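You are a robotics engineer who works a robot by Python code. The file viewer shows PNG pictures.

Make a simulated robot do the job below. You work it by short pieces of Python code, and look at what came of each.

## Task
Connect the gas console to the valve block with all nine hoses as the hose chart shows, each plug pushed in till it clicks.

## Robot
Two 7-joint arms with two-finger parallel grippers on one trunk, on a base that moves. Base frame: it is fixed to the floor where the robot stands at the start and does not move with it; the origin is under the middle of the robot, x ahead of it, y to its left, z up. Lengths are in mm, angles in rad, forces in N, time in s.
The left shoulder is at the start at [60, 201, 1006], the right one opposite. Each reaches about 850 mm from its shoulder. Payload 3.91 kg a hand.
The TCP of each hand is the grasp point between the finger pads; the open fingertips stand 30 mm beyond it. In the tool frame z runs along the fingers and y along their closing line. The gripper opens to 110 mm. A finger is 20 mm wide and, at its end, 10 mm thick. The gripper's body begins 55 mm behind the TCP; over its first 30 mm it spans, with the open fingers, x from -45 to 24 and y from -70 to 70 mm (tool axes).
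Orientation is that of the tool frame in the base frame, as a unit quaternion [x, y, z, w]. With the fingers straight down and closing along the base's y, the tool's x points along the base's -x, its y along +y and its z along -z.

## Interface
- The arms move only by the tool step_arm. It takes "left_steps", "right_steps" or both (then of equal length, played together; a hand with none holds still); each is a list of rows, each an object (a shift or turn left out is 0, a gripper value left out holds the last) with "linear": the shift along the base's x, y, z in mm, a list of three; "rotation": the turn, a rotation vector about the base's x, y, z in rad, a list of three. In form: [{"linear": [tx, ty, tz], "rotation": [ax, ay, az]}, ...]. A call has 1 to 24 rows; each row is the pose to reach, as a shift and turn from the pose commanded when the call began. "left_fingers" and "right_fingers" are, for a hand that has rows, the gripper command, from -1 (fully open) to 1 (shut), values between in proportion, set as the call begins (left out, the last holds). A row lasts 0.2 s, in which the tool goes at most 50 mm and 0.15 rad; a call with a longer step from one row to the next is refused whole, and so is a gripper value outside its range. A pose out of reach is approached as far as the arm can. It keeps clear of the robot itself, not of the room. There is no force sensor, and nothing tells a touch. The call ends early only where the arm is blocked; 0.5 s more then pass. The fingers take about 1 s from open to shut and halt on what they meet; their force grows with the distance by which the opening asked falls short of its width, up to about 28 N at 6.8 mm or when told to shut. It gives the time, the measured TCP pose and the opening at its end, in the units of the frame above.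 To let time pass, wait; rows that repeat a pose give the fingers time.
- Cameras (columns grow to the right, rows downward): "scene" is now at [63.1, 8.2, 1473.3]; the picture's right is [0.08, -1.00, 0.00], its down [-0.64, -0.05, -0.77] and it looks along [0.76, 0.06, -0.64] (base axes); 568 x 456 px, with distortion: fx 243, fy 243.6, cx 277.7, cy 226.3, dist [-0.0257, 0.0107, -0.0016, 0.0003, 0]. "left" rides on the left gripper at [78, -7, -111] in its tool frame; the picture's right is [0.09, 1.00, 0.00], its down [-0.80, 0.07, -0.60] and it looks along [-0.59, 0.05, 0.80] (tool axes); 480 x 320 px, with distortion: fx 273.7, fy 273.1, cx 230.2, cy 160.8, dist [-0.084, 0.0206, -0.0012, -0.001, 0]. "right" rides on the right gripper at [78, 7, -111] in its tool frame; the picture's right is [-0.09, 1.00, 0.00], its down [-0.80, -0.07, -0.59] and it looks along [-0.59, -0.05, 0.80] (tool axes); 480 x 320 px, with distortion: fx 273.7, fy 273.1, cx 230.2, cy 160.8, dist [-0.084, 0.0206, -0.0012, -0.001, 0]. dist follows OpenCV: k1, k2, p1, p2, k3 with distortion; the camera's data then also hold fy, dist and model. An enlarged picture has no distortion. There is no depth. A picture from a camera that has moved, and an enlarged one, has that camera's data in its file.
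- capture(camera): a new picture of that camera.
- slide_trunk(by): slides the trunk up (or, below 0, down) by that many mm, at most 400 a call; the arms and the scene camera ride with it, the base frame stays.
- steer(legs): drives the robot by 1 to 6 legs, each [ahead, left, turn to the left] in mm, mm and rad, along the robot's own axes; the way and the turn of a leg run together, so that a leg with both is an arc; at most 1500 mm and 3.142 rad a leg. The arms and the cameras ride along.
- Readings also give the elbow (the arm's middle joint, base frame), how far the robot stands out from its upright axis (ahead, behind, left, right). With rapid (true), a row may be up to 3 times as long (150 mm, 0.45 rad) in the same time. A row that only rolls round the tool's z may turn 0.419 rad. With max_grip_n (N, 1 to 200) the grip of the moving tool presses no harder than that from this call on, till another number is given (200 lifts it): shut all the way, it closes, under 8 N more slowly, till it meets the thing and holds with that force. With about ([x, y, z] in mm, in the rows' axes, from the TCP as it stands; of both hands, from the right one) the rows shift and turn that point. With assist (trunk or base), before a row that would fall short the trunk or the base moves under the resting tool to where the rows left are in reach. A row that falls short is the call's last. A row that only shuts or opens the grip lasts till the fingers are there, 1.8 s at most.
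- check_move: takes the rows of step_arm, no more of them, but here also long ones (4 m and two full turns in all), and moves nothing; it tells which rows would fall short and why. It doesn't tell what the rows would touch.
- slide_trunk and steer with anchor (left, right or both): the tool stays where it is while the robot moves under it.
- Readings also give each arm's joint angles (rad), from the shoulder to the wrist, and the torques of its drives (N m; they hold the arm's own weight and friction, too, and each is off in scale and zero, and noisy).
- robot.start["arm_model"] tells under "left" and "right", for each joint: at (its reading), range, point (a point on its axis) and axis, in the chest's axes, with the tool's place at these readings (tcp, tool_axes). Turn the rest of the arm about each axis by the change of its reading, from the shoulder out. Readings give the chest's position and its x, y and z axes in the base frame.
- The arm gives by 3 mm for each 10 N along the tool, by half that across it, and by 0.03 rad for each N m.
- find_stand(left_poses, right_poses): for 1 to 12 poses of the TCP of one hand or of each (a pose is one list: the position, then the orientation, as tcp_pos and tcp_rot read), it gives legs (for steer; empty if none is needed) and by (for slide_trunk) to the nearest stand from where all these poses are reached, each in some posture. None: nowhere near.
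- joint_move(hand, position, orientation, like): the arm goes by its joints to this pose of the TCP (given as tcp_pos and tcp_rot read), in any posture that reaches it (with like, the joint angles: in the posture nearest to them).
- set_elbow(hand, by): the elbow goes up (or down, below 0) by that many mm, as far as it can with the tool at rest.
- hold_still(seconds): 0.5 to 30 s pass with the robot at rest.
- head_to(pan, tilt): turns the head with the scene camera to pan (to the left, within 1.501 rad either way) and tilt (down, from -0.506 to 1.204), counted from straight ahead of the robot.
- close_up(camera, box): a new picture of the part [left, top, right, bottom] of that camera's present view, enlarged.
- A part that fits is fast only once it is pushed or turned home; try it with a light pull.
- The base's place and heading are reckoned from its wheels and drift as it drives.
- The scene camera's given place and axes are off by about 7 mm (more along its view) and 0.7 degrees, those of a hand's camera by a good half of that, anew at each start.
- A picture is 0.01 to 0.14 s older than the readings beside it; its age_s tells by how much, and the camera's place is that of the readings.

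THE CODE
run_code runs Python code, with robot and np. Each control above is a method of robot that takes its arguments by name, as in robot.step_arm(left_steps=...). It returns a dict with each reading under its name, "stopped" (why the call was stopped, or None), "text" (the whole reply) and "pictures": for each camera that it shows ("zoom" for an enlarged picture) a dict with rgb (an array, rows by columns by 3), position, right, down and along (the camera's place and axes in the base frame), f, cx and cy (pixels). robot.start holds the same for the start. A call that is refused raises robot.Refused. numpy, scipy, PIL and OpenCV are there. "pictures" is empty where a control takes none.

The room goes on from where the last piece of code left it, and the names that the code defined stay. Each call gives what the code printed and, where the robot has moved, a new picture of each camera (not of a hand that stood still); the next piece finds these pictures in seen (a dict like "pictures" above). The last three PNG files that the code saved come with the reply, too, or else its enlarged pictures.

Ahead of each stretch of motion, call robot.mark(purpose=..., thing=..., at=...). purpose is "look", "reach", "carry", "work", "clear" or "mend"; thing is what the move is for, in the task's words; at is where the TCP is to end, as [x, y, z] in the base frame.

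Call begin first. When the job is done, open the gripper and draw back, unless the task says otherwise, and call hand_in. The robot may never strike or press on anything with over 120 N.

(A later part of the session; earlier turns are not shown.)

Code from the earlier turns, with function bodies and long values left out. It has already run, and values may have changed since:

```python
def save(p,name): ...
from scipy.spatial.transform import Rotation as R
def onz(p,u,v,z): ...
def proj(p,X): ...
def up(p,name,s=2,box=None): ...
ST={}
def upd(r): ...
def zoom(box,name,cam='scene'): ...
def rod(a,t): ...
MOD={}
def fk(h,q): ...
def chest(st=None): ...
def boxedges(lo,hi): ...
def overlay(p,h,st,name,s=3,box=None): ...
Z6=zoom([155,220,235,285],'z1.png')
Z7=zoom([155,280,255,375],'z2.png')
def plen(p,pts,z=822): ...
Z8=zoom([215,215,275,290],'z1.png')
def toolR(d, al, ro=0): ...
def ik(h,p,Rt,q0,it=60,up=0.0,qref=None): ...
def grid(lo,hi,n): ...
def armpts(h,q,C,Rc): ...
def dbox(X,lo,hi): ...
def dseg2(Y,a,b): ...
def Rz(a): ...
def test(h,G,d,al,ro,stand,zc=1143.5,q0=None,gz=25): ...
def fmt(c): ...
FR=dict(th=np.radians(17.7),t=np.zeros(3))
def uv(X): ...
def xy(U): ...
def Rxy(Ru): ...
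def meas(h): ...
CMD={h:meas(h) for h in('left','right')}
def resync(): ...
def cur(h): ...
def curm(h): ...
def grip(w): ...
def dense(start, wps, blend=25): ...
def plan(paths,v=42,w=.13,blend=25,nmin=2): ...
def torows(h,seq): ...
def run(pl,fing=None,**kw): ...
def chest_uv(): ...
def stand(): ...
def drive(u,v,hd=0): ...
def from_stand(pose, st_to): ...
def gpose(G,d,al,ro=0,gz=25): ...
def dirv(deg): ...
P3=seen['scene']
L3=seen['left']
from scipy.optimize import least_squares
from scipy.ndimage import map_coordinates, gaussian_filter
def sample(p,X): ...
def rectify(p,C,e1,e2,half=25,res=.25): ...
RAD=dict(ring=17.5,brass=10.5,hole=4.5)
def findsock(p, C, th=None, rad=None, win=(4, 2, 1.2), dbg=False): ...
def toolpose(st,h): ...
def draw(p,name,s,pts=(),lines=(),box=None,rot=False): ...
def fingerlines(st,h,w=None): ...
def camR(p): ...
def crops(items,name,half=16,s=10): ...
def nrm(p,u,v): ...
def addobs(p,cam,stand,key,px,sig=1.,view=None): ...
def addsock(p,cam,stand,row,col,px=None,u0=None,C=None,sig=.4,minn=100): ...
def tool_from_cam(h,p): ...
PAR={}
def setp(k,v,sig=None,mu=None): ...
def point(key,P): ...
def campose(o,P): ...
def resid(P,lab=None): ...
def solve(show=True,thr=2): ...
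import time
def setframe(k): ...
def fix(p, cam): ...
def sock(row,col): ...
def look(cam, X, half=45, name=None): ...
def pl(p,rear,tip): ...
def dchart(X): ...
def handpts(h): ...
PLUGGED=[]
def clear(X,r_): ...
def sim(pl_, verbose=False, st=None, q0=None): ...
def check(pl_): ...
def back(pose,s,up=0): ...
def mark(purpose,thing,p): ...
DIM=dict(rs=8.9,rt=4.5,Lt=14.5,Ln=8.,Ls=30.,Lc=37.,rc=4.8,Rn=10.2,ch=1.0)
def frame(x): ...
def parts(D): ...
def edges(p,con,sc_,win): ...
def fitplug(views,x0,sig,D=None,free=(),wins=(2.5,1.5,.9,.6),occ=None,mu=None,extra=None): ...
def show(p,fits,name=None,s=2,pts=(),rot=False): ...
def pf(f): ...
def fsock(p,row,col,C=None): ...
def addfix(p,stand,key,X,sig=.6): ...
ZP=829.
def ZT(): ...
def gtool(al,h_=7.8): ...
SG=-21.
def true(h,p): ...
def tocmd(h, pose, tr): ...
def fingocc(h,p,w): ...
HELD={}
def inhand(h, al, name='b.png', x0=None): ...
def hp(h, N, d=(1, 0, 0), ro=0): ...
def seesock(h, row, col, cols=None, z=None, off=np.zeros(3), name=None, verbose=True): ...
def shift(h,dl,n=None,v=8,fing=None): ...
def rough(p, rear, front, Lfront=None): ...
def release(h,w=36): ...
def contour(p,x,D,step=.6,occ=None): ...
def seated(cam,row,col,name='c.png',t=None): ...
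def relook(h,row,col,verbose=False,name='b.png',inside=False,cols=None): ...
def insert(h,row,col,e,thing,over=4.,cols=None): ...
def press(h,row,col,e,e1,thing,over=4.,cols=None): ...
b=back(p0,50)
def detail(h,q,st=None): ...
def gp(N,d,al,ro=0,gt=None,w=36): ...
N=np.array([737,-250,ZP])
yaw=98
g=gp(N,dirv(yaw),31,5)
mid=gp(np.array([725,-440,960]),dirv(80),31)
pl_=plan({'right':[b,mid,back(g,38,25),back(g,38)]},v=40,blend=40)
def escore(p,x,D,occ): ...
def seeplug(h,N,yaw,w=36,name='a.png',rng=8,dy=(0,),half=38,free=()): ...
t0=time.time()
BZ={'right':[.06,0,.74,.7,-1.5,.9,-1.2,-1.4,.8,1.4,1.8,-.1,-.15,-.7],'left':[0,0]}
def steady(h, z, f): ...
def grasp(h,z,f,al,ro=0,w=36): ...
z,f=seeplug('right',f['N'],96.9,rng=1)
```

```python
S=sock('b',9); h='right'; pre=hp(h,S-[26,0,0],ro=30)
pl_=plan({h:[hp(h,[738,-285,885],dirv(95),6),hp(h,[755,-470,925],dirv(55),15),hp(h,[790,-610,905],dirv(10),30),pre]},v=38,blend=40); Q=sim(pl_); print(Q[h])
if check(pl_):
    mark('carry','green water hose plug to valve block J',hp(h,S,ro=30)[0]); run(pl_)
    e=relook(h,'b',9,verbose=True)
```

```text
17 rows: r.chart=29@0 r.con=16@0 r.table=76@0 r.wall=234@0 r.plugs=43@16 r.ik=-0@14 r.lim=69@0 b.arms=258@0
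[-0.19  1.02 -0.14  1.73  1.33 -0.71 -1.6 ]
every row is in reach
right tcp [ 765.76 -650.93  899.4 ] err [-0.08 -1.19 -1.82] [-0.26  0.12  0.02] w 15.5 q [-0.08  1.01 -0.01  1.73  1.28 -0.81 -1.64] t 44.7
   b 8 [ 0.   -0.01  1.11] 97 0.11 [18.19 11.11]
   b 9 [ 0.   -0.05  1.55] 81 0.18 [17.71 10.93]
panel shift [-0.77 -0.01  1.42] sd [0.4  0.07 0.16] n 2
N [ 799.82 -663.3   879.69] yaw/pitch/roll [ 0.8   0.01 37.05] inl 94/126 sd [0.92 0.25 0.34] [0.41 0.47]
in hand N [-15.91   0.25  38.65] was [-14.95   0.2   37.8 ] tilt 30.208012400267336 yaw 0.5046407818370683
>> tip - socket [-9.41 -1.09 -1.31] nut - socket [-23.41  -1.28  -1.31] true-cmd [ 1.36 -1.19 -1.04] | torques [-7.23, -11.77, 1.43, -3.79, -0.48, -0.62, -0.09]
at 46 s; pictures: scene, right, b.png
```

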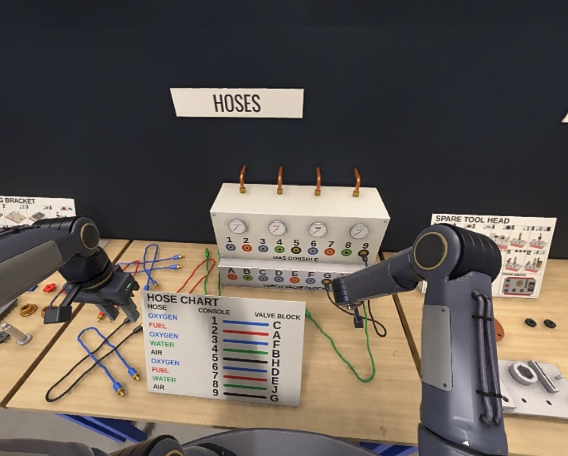

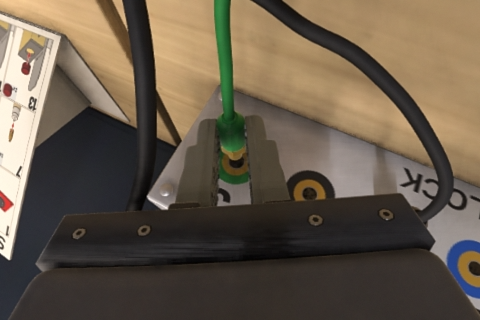

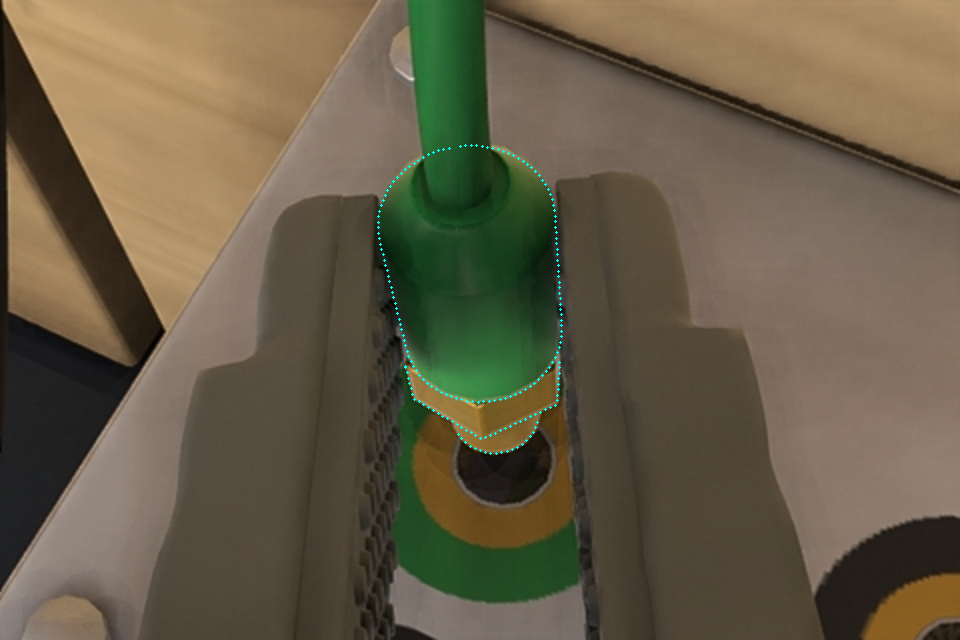

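```python
ok,e3=insert(h,'b',9,e,'green water hose plug into valve block J')
Zs=look('scene',[680,-470,830],90,'c.png')
```

```text
right tcp [ 779.8  -649.55  902.  ] err [-0.45 -0.9  -0.53] [-0.17  0.56  0.27] w 15.5 q [-0.08  1.02 -0.01  1.67  1.33 -0.8  -1.7 ] t 47.0
panel shift [-2.    0.12  0.92] sd [0.48 0.07 0.21] n 2
N [ 811.82 -661.73  880.58] yaw/pitch/roll [ 0.73 -0.26 37.43] inl 88/107 sd [1.07 0.26 0.35] [0.61 0.75]
in hand N [-15.94   0.23  38.72] was [-15.91   0.25  38.65] tilt 30.204087985166737 yaw 0.4950105084678601
>> tip - socket [3.83 0.34 0.02] nut - socket [-10.17   0.16   0.08] true-cmd [ 0.25 -0.82 -0.72] | torques [-7.76, -12.47, 1.65, -6.1, -1.13, -0.8, -0.03]
right tcp [ 789.1  -649.14  901.2 ] err [-4.16 -0.49 -1.33] [-0.21  0.54 -0.37] w 15.5 q [-0.08  1.04 -0.    1.62  1.37 -0.8  -1.75] t 50.9
panel shift [-1.24 -2.02  1.69] sd [0.35 0.06 0.16] n 2
N [ 822.62 -663.74  881.14] yaw/pitch/roll [ -0.38  -0.46 -23.26] inl 97/108 sd [1.07 0.27 0.36] [0.6  0.72]
in hand N [-15.91   0.05  38.86] was [-15.94   0.23  38.72] tilt 30.63086558406212 yaw 0.13422019781895939
>> tip - socket [13.87  0.18 -0.25] nut - socket [-0.13  0.28 -0.14] true-cmd [-2.61 -0.08 -0.94] | torques [-9.02, -12.95, 2.12, -8.99, -2.32, 0.15, -0.11]
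right tcp [ 789.   -649.42  900.8 ] err [ 2.72 -0.77 -1.73] [-0.14 -0.02 -0.03] w 15.4 q [-0.08  1.03 -0.01  1.64  1.34 -0.8  -1.71] t 52.5
panel shift [-2.64  0.47  1.81] sd [0.34 0.06 0.15] n 2
N [ 820.98 -662.37  880.41] yaw/pitch/roll [-0.17 -0.28 36.64] inl 93/104 sd [1.08 0.27 0.35] [0.59 0.72]
in hand N [-15.17  -0.47  39.9 ] was [-15.91   0.05  38.86] tilt 31.1390091086989 yaw 0.052608138926232326
>> tip - socket [13.63 -0.88 -1.05] nut - socket [-0.37 -0.84 -0.98] true-cmd [ 4.48 -1.7  -2.25] | torques [-7.78, -11.56, 1.53, -1.68, 0.33, -0.64, -0.04]
HOLDS push lag [-3.97  1.11  0.09] pull lag [ 3.12 -0.51 -1.22]
at 55 s; pictures: scene, right, b.png, c.png
```

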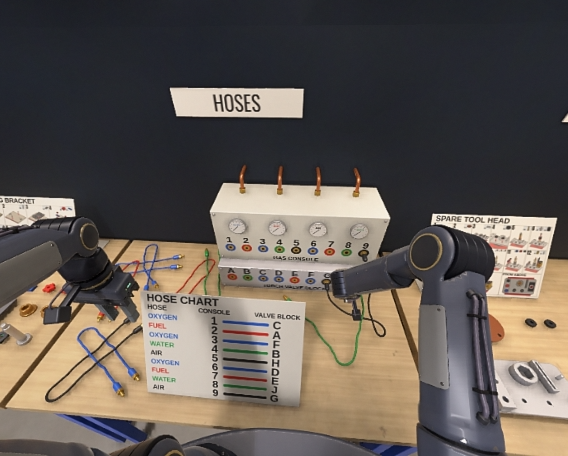

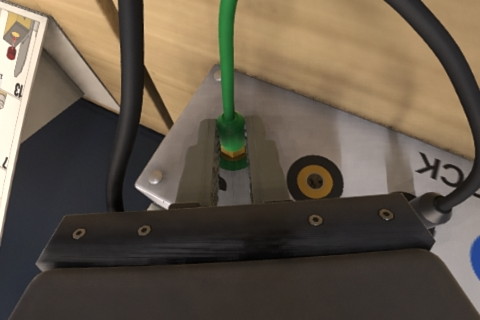

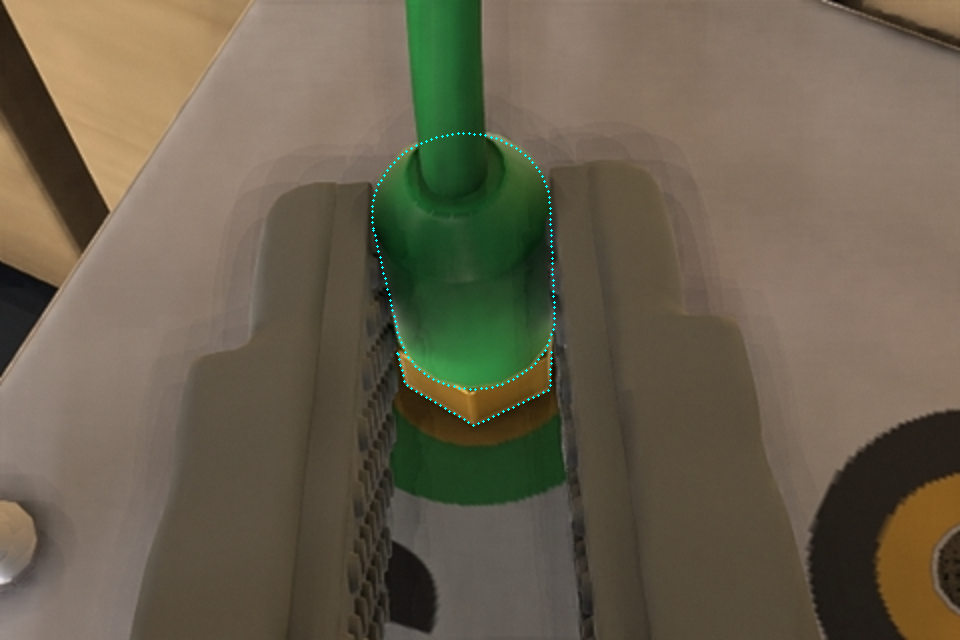

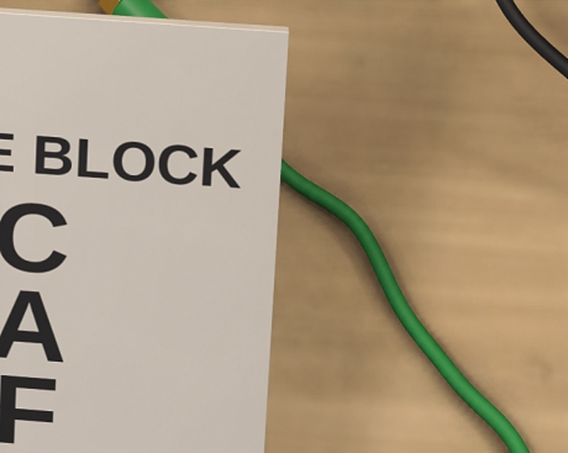

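```python
REF={}
_upd=upd
def upd(r):
    REF.clear(); return _upd(r)
def steadyp(p,cam):
    # one camera pose for all pictures taken while the robot stands
    if cam not in REF: REF[cam]={k:np.array(p[k]) for k in('position','right','down','along')}
    return dict(p,**REF[cam])
def cap(cam): return fix(steadyp(robot.capture(camera=cam)['pictures'][cam],cam),cam)
def look(cam,X,half=45,name=None):
    p=REF.get('full'+cam) or cap(cam); REF['full'+cam]=p
    c=proj(p,X); dist=np.linalg.norm(np.array(X)-p['position']); H,W=p['rgb'].shape[:2]
    hh=min(half/dist*p['f'],H/2-1); hw=min(hh*W/H,W/2-1); cx=np.clip(c[0],hw,W-hw); cy=np.clip(c[1],hh,H-hh)
    z=robot.close_up(camera=cam,box=[int(cx-hw),int(cy-hh),int(cx+hw),int(cy+hh)])['pictures']['zoom']; z=fix(steadyp(z,cam),cam)
    if name: save(z,name)
    return z
def seesock(h,row,col,cols=None,off=np.zeros(3),verbose=True):
    obs=[]; cols=cols or [c for c in(col-2,col-1,col,col+1,col+2) if 1<=c<=9]
    p=cap(h); H,W=p['rgb'].shape[:2]
    for c in cols:
        rw,c=(c if isinstance(c,tuple) else (row,c))
        if (rw,c) in PLUGGED and (rw,c)!=(row,col): continue
        C=sock(rw,c)+off; q=proj(p,C)
        if not(12<q[0]<W-12 and 12<q[1]<(H-12 if h=='scene' else 215)): continue
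        zz=look(h,C,26); s=findsock(zz,C,th=0.)
        if s is None: continue
        if verbose: print('  ',rw,c,s['X']-sock(rw,c),s['n'],round(s['rms'],2),np.round(s['r'],2))
        if s['n']>=45: obs.append((zz,rw,c,s))
    if not obs: print('no socket seen'); return np.array(off,float),obs
    def f(t):
        r=[]
        for zz,rw,c,s in obs:
            C=sock(rw,c)+t; o=zz['position']; D=s['pts']-o; X=o+D*((C[0]-o[0])/D[:,0])[:,None]
            r.append((np.linalg.norm(X-C,axis=1)-np.where(s['rr']==0,RAD['ring'],RAD['brass']))/.5)
        return np.r_[np.concatenate(r),(t-off)/3]
    s=least_squares(f,off,loss='cauchy',f_scale=.7); sd=np.sqrt(np.diag(np.linalg.inv(s.jac.T@s.jac)))
    print('panel shift',s.x,'sd',sd,'n',len(obs)); return s.x,obs
def inhand(h,al,name='b.png',x0=None):
    p=cap(h); tp,Rt=true(h,p)
    if x0 is None:
        a=np.radians(al); dt=np.array([-np.cos(a),0,np.sin(a)]); Nt=gtool(al)-SG*dt
    else: Nt,dt=x0
    N=tp+Rt@Nt; d=Rt@dt; z=look(h,N-8*d,33); occ=[fingocc(h,z,16)]
    ex=lambda y:[(Rt[:,1]@(y[:3]-20*frame(y)[1][:,0]-tp))/.3]
    fs=[fitplug([z],np.r_[N,np.arctan2(d[1],d[0]),np.arcsin(d[2]),ro],[1.2,1.2,1.2,.03,.08,.6],occ=occ,extra=ex) for ro in(0,.35,.7)]
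    f=max(fs,key=lambda f:f['inl']); show(z,[f],name,2); Nn=Rt.T@(f['N']-tp); dn=Rt.T@f['d']
    print(f"inl {f['inl']}/{f['n']}",'in hand N',Nn,'was',Nt,'tilt %.1f yaw %.1f'%(np.degrees(np.arctan2(dn[2],-dn[0])),np.degrees(dn[1])),'| world yaw, pitch',np.degrees(f['x'][3:5]))
    HELD[h]=(Nn,dn); return z,f
Zs=look('scene',[740,-430,830],70,'c.png'); up(Zs,'c.png',2); print(ST['clock'])
```

```text
52.5
at 57 s; pictures: c.png
```

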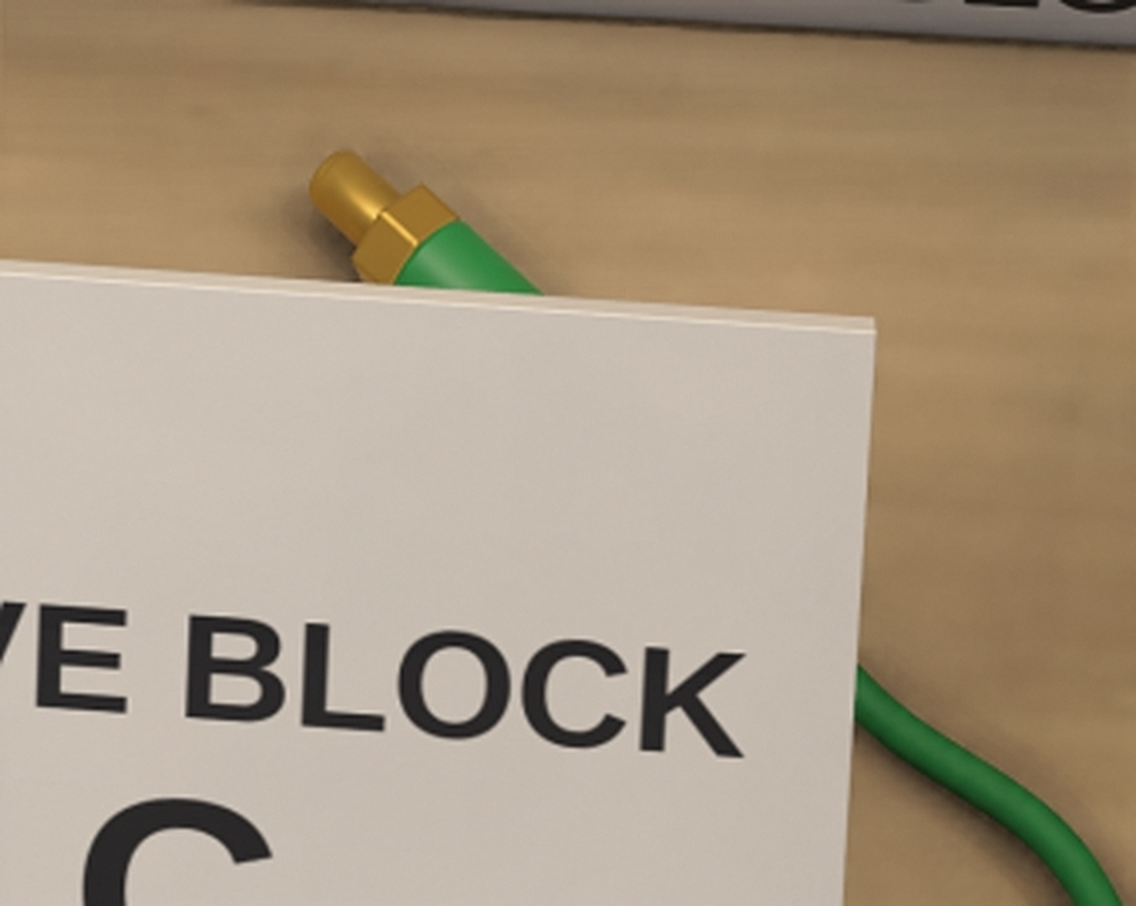

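```python
a=onz(Zs,330/2,170/2,ZP); b_=onz(Zs,432/2,262/2,ZP); d=(a-b_)/np.linalg.norm(a-b_); yaw=np.degrees(np.arctan2(d[1],d[0])); N=a-14*d; print(N,yaw)
f=fitplug([Zs],np.r_[N,np.radians(yaw),0,0],[5,5,.2,.15,.02,.5]); print(pf(f))
Zs2=look('scene',[740,-430,830],70); f=fitplug([Zs2],f['x'],[5,5,.2,.15,.02,.5],wins=(4,2.5,1.5,.9)); print(pf(f)); show(Zs2,[f],'c.png')
N=f['N']; yaw=np.degrees(f['x'][3]); g=gp(N,dirv(yaw),32); p0=cur(h); b=back(p0,50)
pl_=plan({h:[b,back(g,38,35),back(g,38),g]},v=40,blend=40); Q=sim(pl_); print(detail(h,Q[h]))
```

```text
[ 777.36 -400.53  829.  ] 47.08391619029585
N [ 776.77 -400.09  829.  ] yaw/pitch/roll [ 47.07   0.81 -15.94] inl 158/169 sd [0.17 0.09 0.2 ] [0.44 0.69]
N [ 776.81 -400.07  829.  ] yaw/pitch/roll [ 47.17   1.17 -16.39] inl 153/171 sd [0.17 0.09 0.2 ] [0.45 0.69]
12 rows: r.chart=38@6 r.con=29@11 r.table=64@11 r.wall=247@11 r.plugs=36@10 r.ik=-0@5 r.lim=31@9 b.arms=293@9
body=51 cam=56 fore1=56 link2=58 | elbow [ 564. -646. 1278.]
at 57 s; pictures: c.png
```

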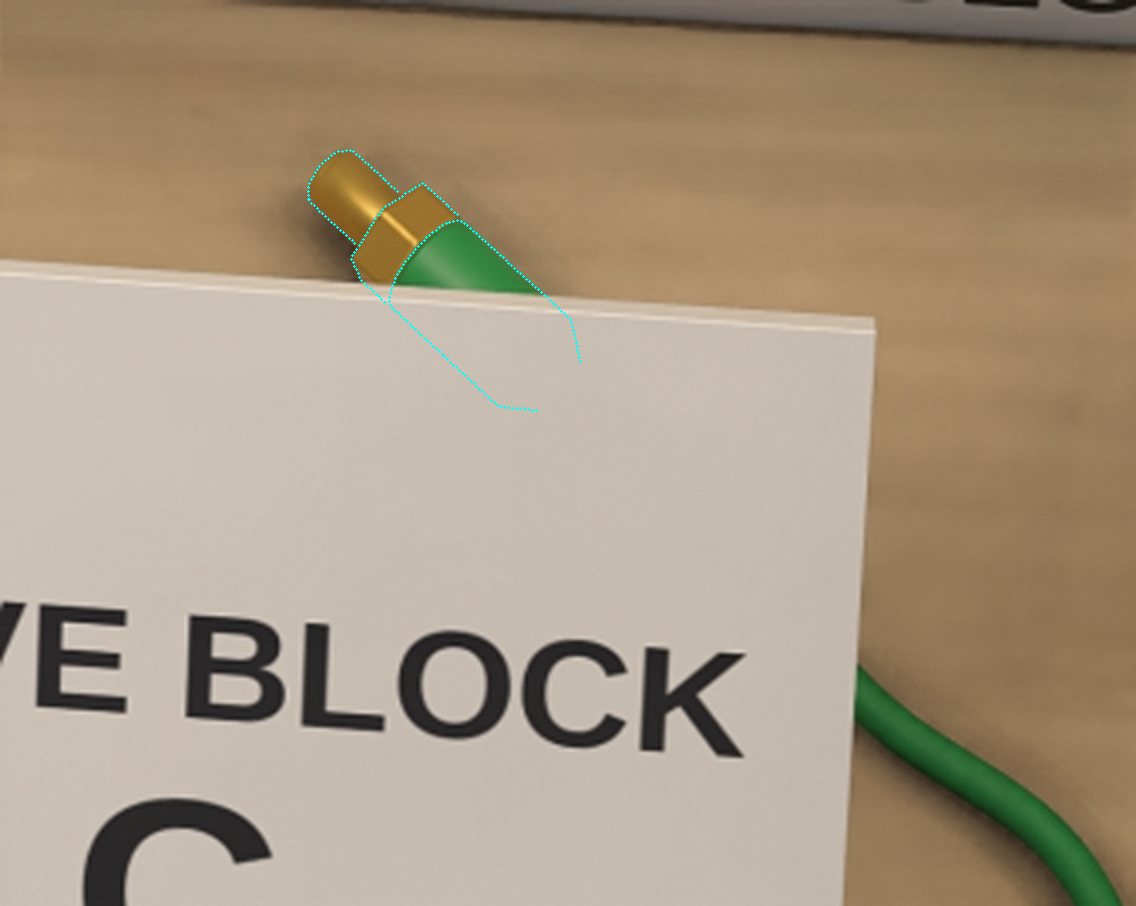

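```python
pl_=plan({h:[b,back(g,38,35),back(g,38)]},v=40,blend=40)
mark('clear','green water hose plug in J',b[0]); release(h,36)
mark('reach','green water hose, plug for console 8',g[0]); run(pl_)
z,f=seeplug(h,N,yaw,rng=6)
z2,f2=seeplug(h,f['N'],np.degrees(f['x'][3]),rng=2); print(detail(h,ST['right_joint angles']))
```

```text
right tcp [ 786.66 -649.49  900.9 ] err [ 0.38 -0.85 -1.63] [-0.28 -0.09  0.06] w 35.6 q [-0.08  1.03 -0.01  1.65  1.33 -0.79 -1.7 ] t 57.4
right tcp [ 741.95 -440.94  883.5 ] err [ 1.19 -2.   -0.67] [ 0.02  0.   -0.03] w 35.6 q [ 0.05  1.08  0.3   1.68  1.68 -0.21 -2.57] t 60.0
N [ 778.65 -399.32  829.06] yaw/pitch/roll [47.01  1.26 42.47] inl 167/192 sd [0.28 0.29 0.19] [0.28 0.45]
N [ 778.67 -399.29  829.05] yaw/pitch/roll [47.05  1.24 42.36] inl 171/192 sd [0.28 0.29 0.19] [0.27 0.45]
body=46 wrist=46 link2=54 fore0=59 | elbow [ 550. -696. 1289.]
at 60 s; pictures: scene, right, a.png
```

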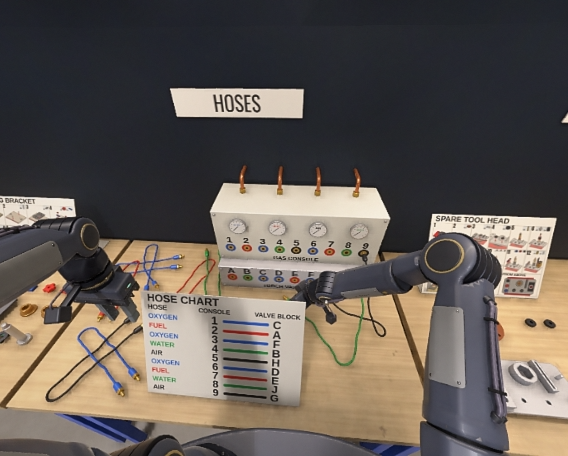

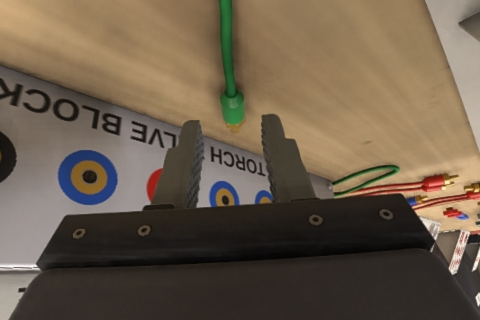

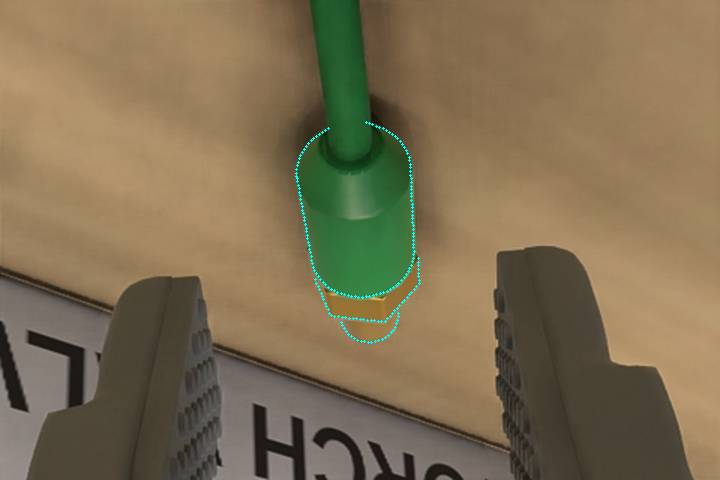

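```python
grasp(h,z2,f2,32)
zi,fi=inhand(h,32,name='a.png')
p0=cur(h); S=sock('c',8); pre=hp(h,S-[26,0,0])
pl_=plan({h:[back(p0,40,15),(pre[0]-[45,-25,0],pre[1]),pre]},v=40,blend=40); sim(pl_)
if 14<ST['right_grip_width']<17.5 and check(pl_):
    mark('carry','green water hose plug to console 8',hp(h,S)[0]); run(pl_)
    e=relook(h,'c',8,verbose=True)
```

```text
4 rows: r.chart=47@0 r.con=29@3 r.table=63@3 r.wall=247@3 r.plugs=37@2 r.ik=-0@0 r.lim=43@3 b.arms=293@0
right tcp [ 753.69 -423.86  851.  ] err [-0.8  -1.29 -0.24] [-0.19  0.28  0.12] w 35.6 q [ 0.01  1.19  0.27  1.57  1.63 -0.19 -2.52] t 61.1
right tcp [ 753.75 -423.35  851.3 ] err [-0.74 -0.78  0.06] [-0.07 -0.17  0.11] w 16.1 q [-0.01  1.19  0.24  1.58  1.59 -0.17 -2.46] t 61.8
inl 104/112 in hand N [-15.05   0.04  37.21] was [-15.73   0.    36.88] tilt 30.3 yaw 0.3 | world yaw, pitch [47.45  1.85]
10 rows: r.chart=42@1 r.con=34@0 r.table=81@0 r.wall=228@9 r.plugs=39@0 r.ik=-0@1 r.lim=44@0 b.arms=293@0
every row is in reach
right tcp [ 806.43 -606.1  1017.5 ] err [-0.04 -2.25 -1.96] [0.08 0.11 0.04] w 16.1 q [ 0.09  0.73  0.26  1.61  2.   -0.56 -2.25] t 64.3
   c 6 [ 0.   -0.16  0.13] 180 0.1 [18.27 11.21]
   c 7 [ 0.   -0.49  0.14] 180 0.1 [18.29 11.22]
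   c 8 [ 0.   -0.87  0.31] 84 0.15 [18.04 11.1 ]
panel shift [-1.47 -0.93  0.79] sd [0.16 0.07 0.07] n 3
inl 101/116 in hand N [-15.38  -0.02  37.41] was [-15.05   0.04  37.21] tilt 30.8 yaw -0.1 | world yaw, pitch [-0.19 -0.37]
>> tip - socket [-11.47  -0.71  -0.89] nut - socket [-25.47  -0.66  -0.8 ] true-cmd [ 0.11 -0.54 -0.84] | torques [-6.34, -11.39, 3.84, -6.07, -0.44, 0.48, -0.05]
at 64 s; pictures: scene, right, a.png, b.png
```

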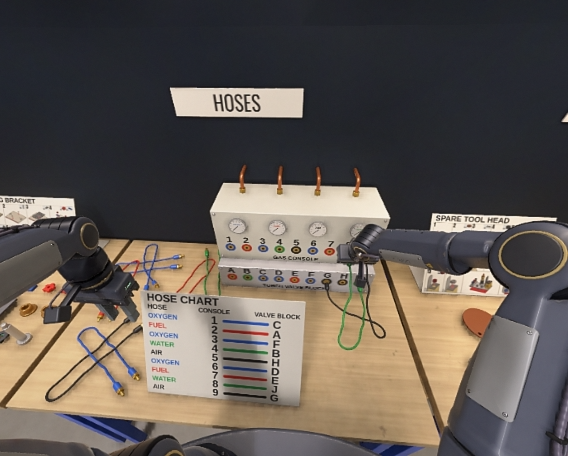

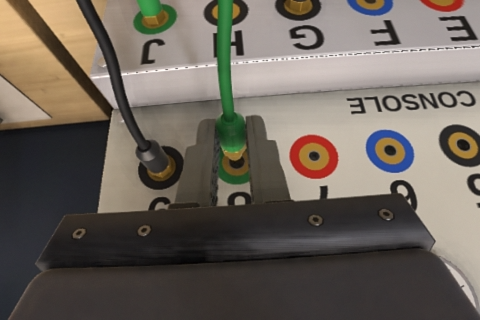

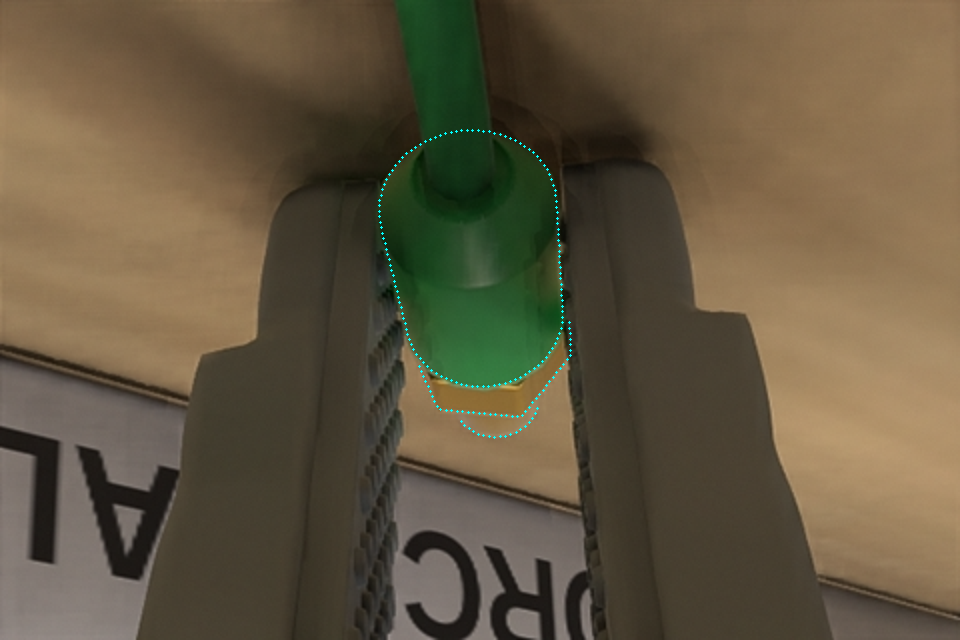

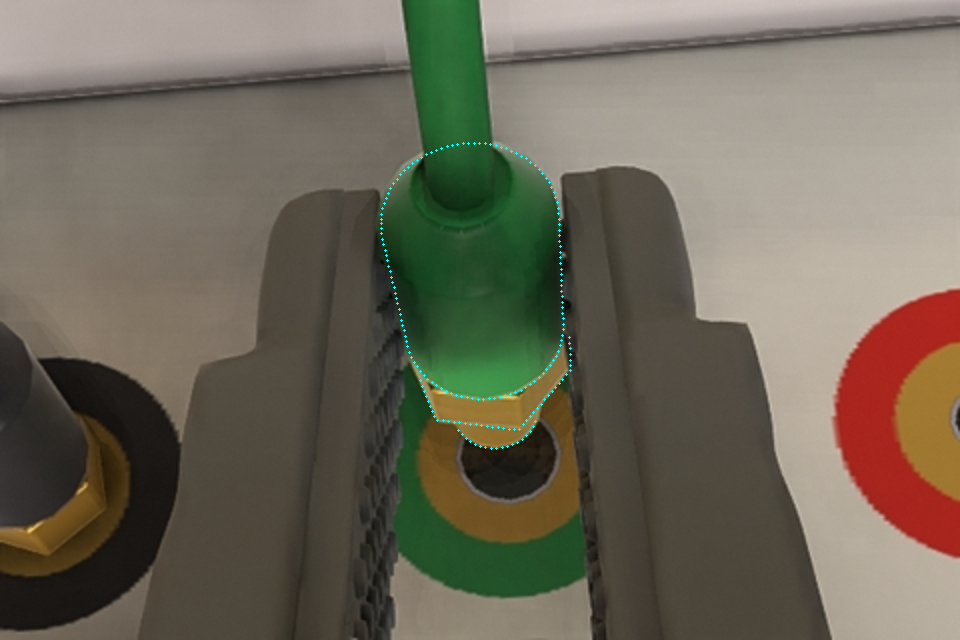

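```python
ok,e3=insert(h,'c',8,e,'green water hose plug into console 8')
Zl=look('scene',[700,100,830],330); up(Zl,'c.png',2)
```

```text
right tcp [ 821.88 -603.61 1018.9 ] err [-1.05 -0.47 -1.45] [-0.    0.49  0.11] w 16.1 q [ 0.1   0.77  0.28  1.53  2.04 -0.59 -2.32] t 65.6
panel shift [-0.98 -0.54  0.44] sd [0.19 0.1  0.09] n 3
inl 79/97 in hand N [-15.5   -0.08  37.49] was [-15.38  -0.02  37.41] tilt 30.8 yaw -0.3 | world yaw, pitch [-0.3  -0.97]
>> tip - socket [ 4.72  0.04 -0.38] nut - socket [-9.28  0.11 -0.15] true-cmd [-0.09 -0.48 -0.79] | torques [-7.07, -12.95, 3.39, -7.91, -0.87, 1.06, -0.08]
right tcp [ 832.82 -602.37 1018.4 ] err [-3.11  0.77 -1.95] [-0.11  0.99 -0.06] w 16.1 q [ 0.11  0.8   0.3   1.48  2.06 -0.62 -2.36] t 66.9
panel shift [-1.18 -0.93  0.55] sd [0.17 0.09 0.09] n 3
inl 82/96 in hand N [-15.41  -0.07  37.42] was [-15.5   -0.08  37.49] tilt 30.8 yaw -0.3 | world yaw, pitch [-0.26 -1.33]
>> tip - socket [14.18  0.08 -0.56] nut - socket [ 0.18  0.14 -0.23] true-cmd [-3.33 -0.52 -0.64] | torques [-8.05, -13.46, 2.66, -11.63, -1.8, 2.39, 0.02]
right tcp [ 832.75 -602.24 1017.9 ] err [ 3.26  0.89 -2.45] [-0.06  0.13  0.12] w 16.1 q [ 0.1   0.79  0.29  1.5   2.04 -0.6  -2.33] t 67.6
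panel shift [-1.62 -0.58  0.92] sd [0.16 0.09 0.09] n 3
inl 81/98 in hand N [-15.35  -0.09  37.36] was [-15.41  -0.07  37.42] tilt 30.9 yaw -0.4 | world yaw, pitch [-0.35 -0.63]
>> tip - socket [14.41  0.1  -0.59] nut - socket [ 0.41  0.18 -0.43] true-cmd [ 3.06 -0.46 -1.32] | torques [-7.74, -12.96, 2.69, -4.97, -0.18, -0.07, 0.02]
HOLDS push lag [-3.44  0.02  0.2 ] pull lag [ 2.95  0.07 -0.48]
at 68 s; pictures: scene, right, b.png, c.png
```

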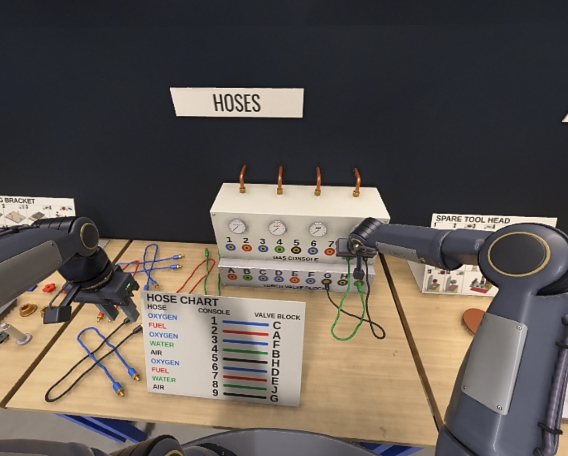

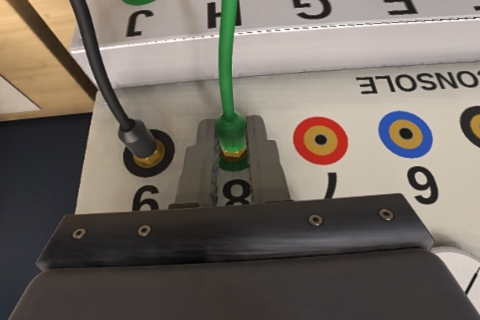

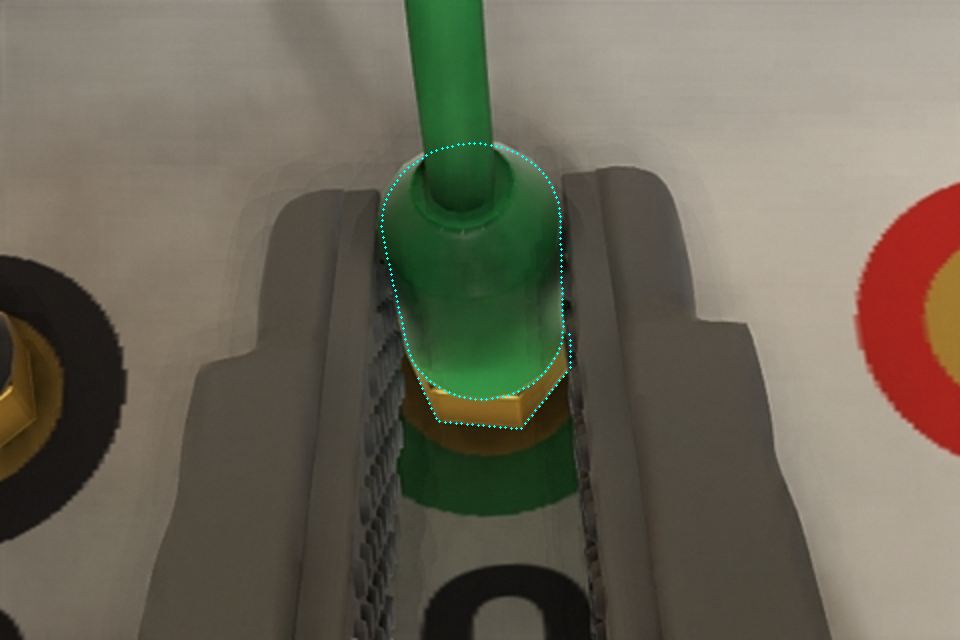

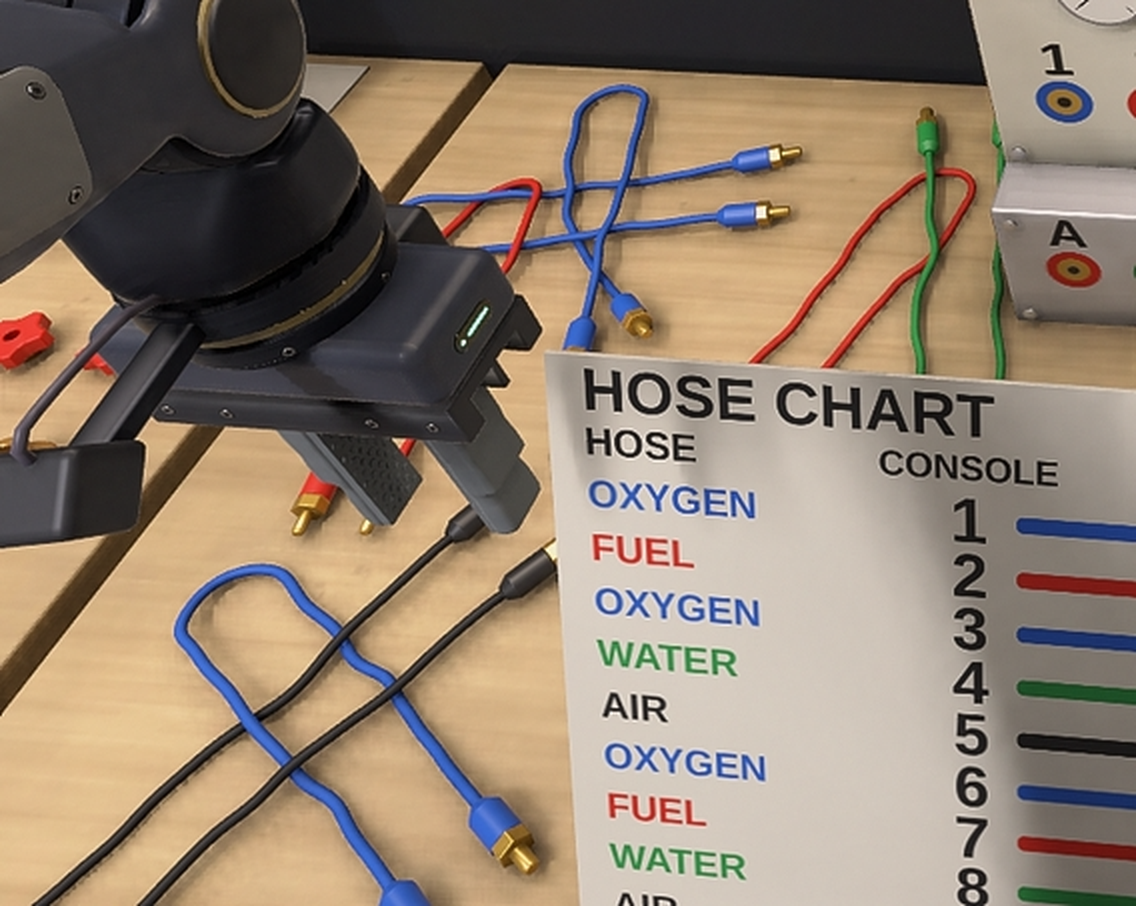

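```python
def fix0(p,cam):
    # pictures from the first stand
    keep=dict(FR); FR['th']=PAR['th']['v'][0]; FR['t']=np.zeros(3); q=fix(p,cam); FR.update(keep); return q
RT=dict(red=3.5,blue=4.,black=4.5,green=5.)
PL={}
for n,(p,a,b_,col) in dict(bk1=(Z7,(273,84),(298,35),'black'),bk2=(Z7,(337,103),(369,55),'black'),bl1=(Z7,(410,221),(474,239),'blue'),bl2=(Z7,(380,281),(450,303),'blue'),r1=(Z7,(139,63),(146,114),'red'),r2=(Z7,(194,50),(200,99),'red'),
  bf1=(Z6,(398,147),(467,121),'blue'),bf2=(Z6,(417,196),(493,175),'blue'),bg1=(Z6,(356,296),(422,314),'blue'),bg2=(Z6,(334,319),(356,378),'blue'),r3=(Z8,(203,342),(185,403),'red'),r4=(Z8,(269,342),(258,403),'red'),g1=(Z8,(267,112),(237,77),'green'),g2=(Z8,(330,92),(308,54),'green')).items():
    q=fix0(p,'scene'); A=onz(q,*a,ZP); B=onz(q,*b_,ZP); d=(B-A)/np.linalg.norm(B-A); N=(A+B)/2+11.2*d; y=np.arctan2(d[1],d[0])
    f=max([fitplug([q],np.r_[N,y,0,ro],[5,5,.2,.15,.02,.5],D=dict(DIM,rt=RT[col]),free=('rt',)) for ro in(0,.5)],key=lambda f:f['inl']); PL[n]=(f['N'],np.degrees(f['x'][3])); print(n,f['N'],round(PL[n][1],1),f['inl'],f['n'],round(f['D']['rt'],2))
```

```text
bk1 [671.43 129.58 828.99] -26.6 228 232 4.14
bk2 [638.19  75.44 828.99] -35.9 230 232 4.39
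bl1 [482.9   18.68 829.  ] -120.7 224 232 1.72
bl2 [442.94  42.26 829.  ] -122.3 227 232 1.67
r1 [649.8  242.41 829.  ] -170.1 213 219 1.28
r2 [652.68 201.75 829.  ] -171.7 206 217 1.4
bf1 [955.89  66.14 829.  ] -73.7 226 233 2.8
bf2 [899.63  53.53 829.  ] -79.9 235 238 3.76
bg1 [796.84 101.91 829.  ] -127.3 193 220 2.56
bg2 [763.04 134.03 829.  ] -165.2 219 224 3.8
r3 [703.01  38.08 829.  ] 162.1 198 222 2.03
r4 [691.17  -6.93 829.  ] 163.7 191 215 1.55
g1 [997.68 -34.74 829.  ] 20.3 205 209 4.86
g2 [1011.71  -93.28  829.  ] 11.3 205 206 5.32
at 68 s; pictures: none, as the robot has not moved
```

```python
def azq(h,pose,st,zc=1143.5):
    # elbow-up solution, reached by turning the hand from the neutral pose the short way round
    C=np.array([st[0]+2,st[1],zc]); Rc=Rz(np.radians(st[2])); p=Rc.T@(pose[0]-C); Rm=Rc.T@pose[1]; best=None
    for q7 in(0,-2.2,2.2):
        q0=MOD[h]['at'].copy(); q0[6]=q7; q0[0]=0
        q,e=ik(h,p,Rm,q0,it=36,up=.4)
        if e<1:
            rng=MOD[h]['rng']; lim=np.minimum(q-rng[:,0],rng[:,1]-q).min(); c=clear(*armpts(h,q,C,Rc)); P_=fk(h,q)[2]; ext=np.linalg.norm(P_[5]-P_[1])
            sc_=min(lim*100,c['chart'],c['con'],c['wall'],(648-ext)*1.5,60)
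            if best is None or sc_>best[0]: best=(sc_,q,ext,c)
            if sc_>=60: break
    return best
t0=time.time()
STS=[(195,-250,0),(195,-100,0),(195,60,0),(150,150,0),(195,-100,20),(195,60,20),(195,60,-20),(150,150,-20)]
print('     ',STS)
for n,(N,y) in PL.items():
    row=[]
    for st in STS:
        s=''
        for h_ in('left','right'):
            b_=azq(h_,gp(N,dirv(y),30),st); s+=(' -- ' if b_ is None else '%3.0f '%b_[0])
        row.append(s)
    print('%4s'%n,'|'.join(row))
print(time.time()-t0)
```

```text
[(195, -250, 0), (195, -100, 0), (195, 60, 0), (150, 150, 0), (195, -100, 20), (195, 60, 20), (195, 60, -20), (150, 150, -20)]
 bk1  60  -- | 57  42 | 55  60 | 60  60 | 60  60 | 60  52 | 33  58 | 55  60 
 bk2  60  -- | 47  53 | 52  60 | 60  60 | 60  60 | 60  26 | 29  60 | 55  60 
 bl1  18  -- | 42   8 | 48  15 | 48  18 | 48   9 | 48  16 | 38  16 | 48  21 
 bl2  16  -- | 34   8 | 47  14 | 60  16 | 43  12 | 60  15 | 25  15 | 51  18 
  r1  19  -- |  9  -- | 12  -- | 18  -- |  2  -- | 10  35 | 11  -- | 15  -- 
  r2  16  -- |  8  -- | 13  -- | 22   1 |  1  -- | 12  30 | 13  -- | 17  -- 
 bf1  --  -- | --  -- | --  -- | --  -- | --  -- | --  -- | 36  -- | --  -- 
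 bf2  --  -- | 17  -- | 19  -- | --  -- | --  -- | --  13 | 60  -- | 34  -- 
 bg1  --  -- |  8  -- | 19  -- | --  -- | --  -- | --  -- | 60  -- | 37  -- 
 bg2  --  -- | --  -- | --  -- | --  -- | --  -- | --  -2 | 20  -- |  3  -- 
  r3  19  -- |  8  -- |  3  34 | --  -8 | --  55 | --  29 |  9  -- | --  -- 
  r4  15  -- |  4  -2 | --  28 | --   4 | --  45 | --  21 | 13  -- | --  -- 
  g1  15  -- | --  -- | --  11 | --  -- | --  15 | --  15 |  9  -- | --  -- 
  g2 -26  -- | --  -- | -- -26 | --  -- | -- -26 | -- -26 | --  -- | --  -- 
26.694225311279297
at 68 s; pictures: none, as the robot has not moved
```

```python
def ev(h_,poses,st):
    o=[azq(h_,p,st) for p in poses]
    return ' -- ' if any(a is None for a in o) else '%3.0f '%min(min(a[3]['chart'],(648-a[2])*1.5,60) for a in o)
STS=[(195,40,-20),(195,-60,-20),(195,-150,-20),(195,-150,0),(195,-250,0),(195,-330,0),(195,-430,0),(195,-520,0)]
print('     ',STS)
for row,cols,al in(('b',(1,2,3,4,5,6),26),('c',(1,2,3,4,5,6,7),31)):
  for c in cols:
    ps=[gp(sock(row,c)-[a,0,0],[1,0,0],al) for a in(24,)]
    print(row,c,'|'.join(ev('left',ps,st)+ev('right',ps,st) for st in STS))
```

```text
[(195, 40, -20), (195, -60, -20), (195, -150, -20), (195, -150, 0), (195, -250, 0), (195, -330, 0), (195, -430, 0), (195, -520, 0)]
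b 1  21  17 | 21  17 | 21  15 | 21  21 | 21  21 | 21  18 | 21   5 | 21  -- 
b 2  16  17 | 21  17 | 21  17 | 20  21 | 21  21 | 21  21 | 21  14 | 21  -5 
b 3  -2  15 | 21  17 | 21  17 | 16  21 | 21  21 | 21  21 | 21  19 | 21  11 
b 4  --  13 | 13  16 | 21  17 |  9  21 | 19  21 | 21  21 | 21  21 | 21  17 
b 5  --   9 |-22  15 | 18  17 |-13  21 | 14  21 | 20  21 | 21  21 | 21  21 
b 6  --   5 | --  14 |  6  22 | --  29 |  5  29 | 16  29 | 24  29 | 29  29 
c 1  45  45 | 45  45 | 45  45 | 45  45 | 45  45 | 45  45 | 45  33 | 45  -- 
c 2  45  45 | 45  45 | 45  45 | 45  45 | 45  45 | 45  45 | 45  45 | 45  -1 
c 3   0  45 | 45  45 | 45  45 | 45  45 | 45  45 | 45  45 | 45  45 | 45  45 
c 4  --  45 | 45  45 | 45  45 | 45  45 | 45  45 | 45  45 | 45  45 | 45  45 
c 5  --  45 | --  45 | 45  45 | --  45 | 45  45 | 45  45 | 45  45 | 45  45 
c 6  --  50 | --  50 | 18  50 | --  50 | 31  50 | 56  50 | 56  50 | 56  50 
c 7  --   8 | --  60 | --  60 | --  60 | --  60 | 53  60 | 60  60 | 60  60
at 68 s; pictures: none, as the robot has not moved
```

```python
fP3=fix(P3,'scene'); print('table edge',[onz(fP3,a,b,820).round() for a,b in((10,406),(200,426),(400,444))])
fL3=fix(L3,'left'); up(P3,'a.png',3,(0,380,480,456))
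h='right'; S2=(188,60,20)
N,yaw=PL['r2']; yaw+=360
hov=gp(np.array([600,150,1140]),dirv(yaw-8),30); pr=from_stand(hov,S2); print(pr[0])
p0=cur(h); b=back(p0,50)
w1=gp(np.array([760,-560,1150]),dirv(25),30); w2=gp(np.array([700,-490,1150]),dirv(90),30)
pl_=plan({h:[b,w1,w2,pr]},v=45,w=.14,blend=40); Q=sim(pl_); print(Q[h]); check(pl_)
g=gp(N,dirv(yaw),30)
keep=dict(CMD); CMD[h]=(xy(hov[0]),Rxy(hov[1])); pl2=plan({h:[back(g,38,30),back(g,38),g]}); CMD.update(keep); Q2=sim(pl2,st=S2,q0=Q); print(Q2[h])
```

```text
table edge [array([393., 329., 820.]), array([ 388., -198.,  820.]), array([ 388., -698.,  820.])]
[ 641.18 -495.24 1163.18]
23 rows: r.chart=121@22 r.con=23@22 r.table=231@12 r.wall=109@22 r.plugs=89@0 r.ik=-863@22 r.lim=1@5 b.arms=288@22
[-0.21  1.42  1.99  0.04  1.98 -2.   -2.99]
right hand would fall short: row 9, 10, 11, 12, 13, 14, 15, 16, 17, 18, 19, 20, 21, 22, 23 (row 9: joint 7 at its end (1 is at the shoulder); short by 10.0 mm and 0.175 rad; another posture of the arm reaches the last pose; with assist the robot looks for a place from which the rows are in reach)
10 rows: r.chart=-51@6 r.con=183@9 r.table=49@9 r.wall=108@2 r.plugs=474@9 r.ik=-889@2 r.lim=1@0 b.arms=288@0
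[ 0.26  1.81  1.44  0.89  1.61 -1.86 -2.99]
at 68 s; pictures: scene, a.png
```

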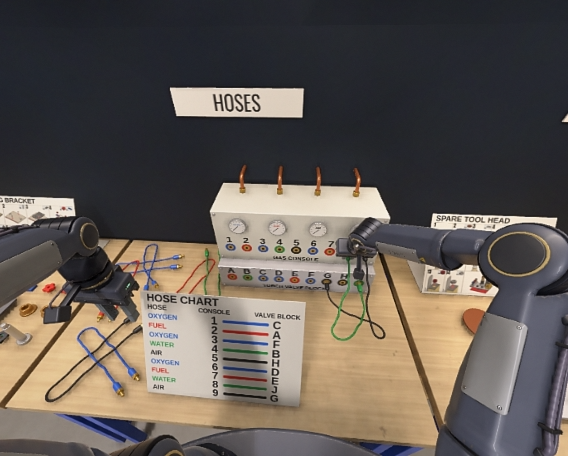

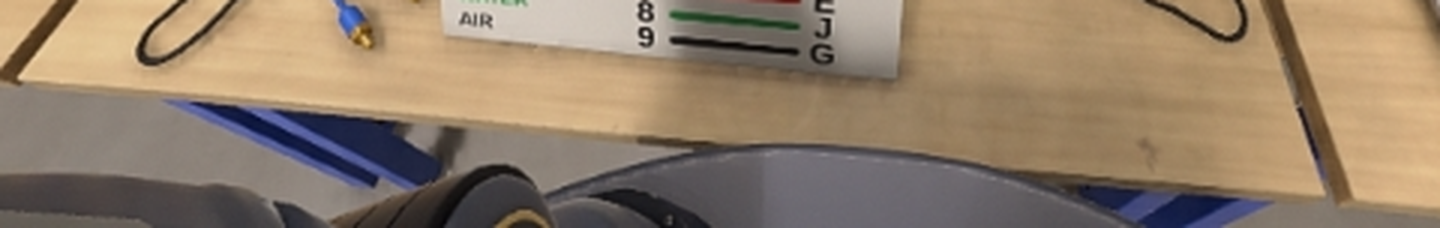

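```python
def simj(h,q0,q1,n=20):
    C,Rc=chest_uv(); best={}; oth='left' if h=='right' else 'right'; X2,r2=armpts(oth,np.array(ST[oth+'_joint angles']),C,Rc); path=[]
    for t in np.linspace(0,1,n):
        q=q0+(q1-q0)*t; X,r_=armpts(h,q,C,Rc); pp,Rr,_,_=fk(h,q); tip=Rc@(pp+30*Rr[:,2])+C; path.append(tip)
        c=clear(np.vstack([X,tip]),np.r_[r_,30]); c['arms']=(np.linalg.norm(X[:,None]-X2[None],axis=2)-r_[:,None]-r2[None]).min()
        for k,v in c.items(): best[k]=min(best.get(k,1e9),v)
    print(fmt(best)); print(np.array(path)[::4].round().tolist())
def jmove(h,pose,like):
    r=upd(robot.joint_move(hand=h,position=[float(a) for a in xy(pose[0])],orientation=[float(a) for a in R.from_matrix(Rxy(pose[1])).as_quat()],like=[float(a) for a in like]))
    CMD[h]=(xy(pose[0]),Rxy(pose[1])); pm,Rm=curm(h); print('jmove',r['stopped'],pm-pose[0],np.degrees(R.from_matrix(Rm@pose[1].T).as_rotvec()),ST[h+'_joint angles'],ST['clock']); return r
w1=gp(np.array([750,-570,1160]),dirv(0),31)
pl_=plan({h:[b,w1]},v=45,w=.14,blend=40); Q=sim(pl_); print(Q[h]); check(pl_)
sol=azq(h,pr,tuple(stand())); print(sol); simj(h,Q[h],sol[1])
Q[h]=sol[1]; Q2=sim(pl2,st=S2,q0=Q); print(Q2[h],detail(h,Q2[h],S2))
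```

```text
6 rows: r.chart=133@2 r.con=26@0 r.table=254@0 r.wall=216@0 r.plugs=89@0 r.ik=-0@5 r.lim=54@5 b.arms=293@0
[-0.08  0.31  0.33  1.73  2.33 -0.85 -2.39]
every row is in reach
(np.float64(26.88496259611801), array([-0.46,  0.71, -0.25,  1.22,  0.14,  1.74, -2.49]), np.float64(532.3334597107806), {'chart': np.float64(147.2916796700596), 'con': np.float64(97.91770474178384), 'table': np.float64(268.70063915072456), 'wall': np.float64(249.76740771865389), 'plugs': np.float64(207.48067778492134)})
chart=36 con=49 table=267 wall=150 plugs=150 arms=293
[[733.0, -570.0, 1157.0], [847.0, -516.0, 1245.0], [851.0, -417.0, 1293.0], [775.0, -352.0, 1248.0], [681.0, -396.0, 1160.0]]
10 rows: r.chart=95@9 r.con=287@7 r.table=68@9 r.wall=179@7 r.plugs=622@8 r.ik=-0@8 r.lim=26@9 b.arms=284@9
[-0.29  1.43 -0.27  0.89  0.16  1.39 -2.74] upper1=95 upper0=99 fore8=107 fore9=108 | elbow [ 589.   71. 1219.]
at 68 s; pictures: scene
```

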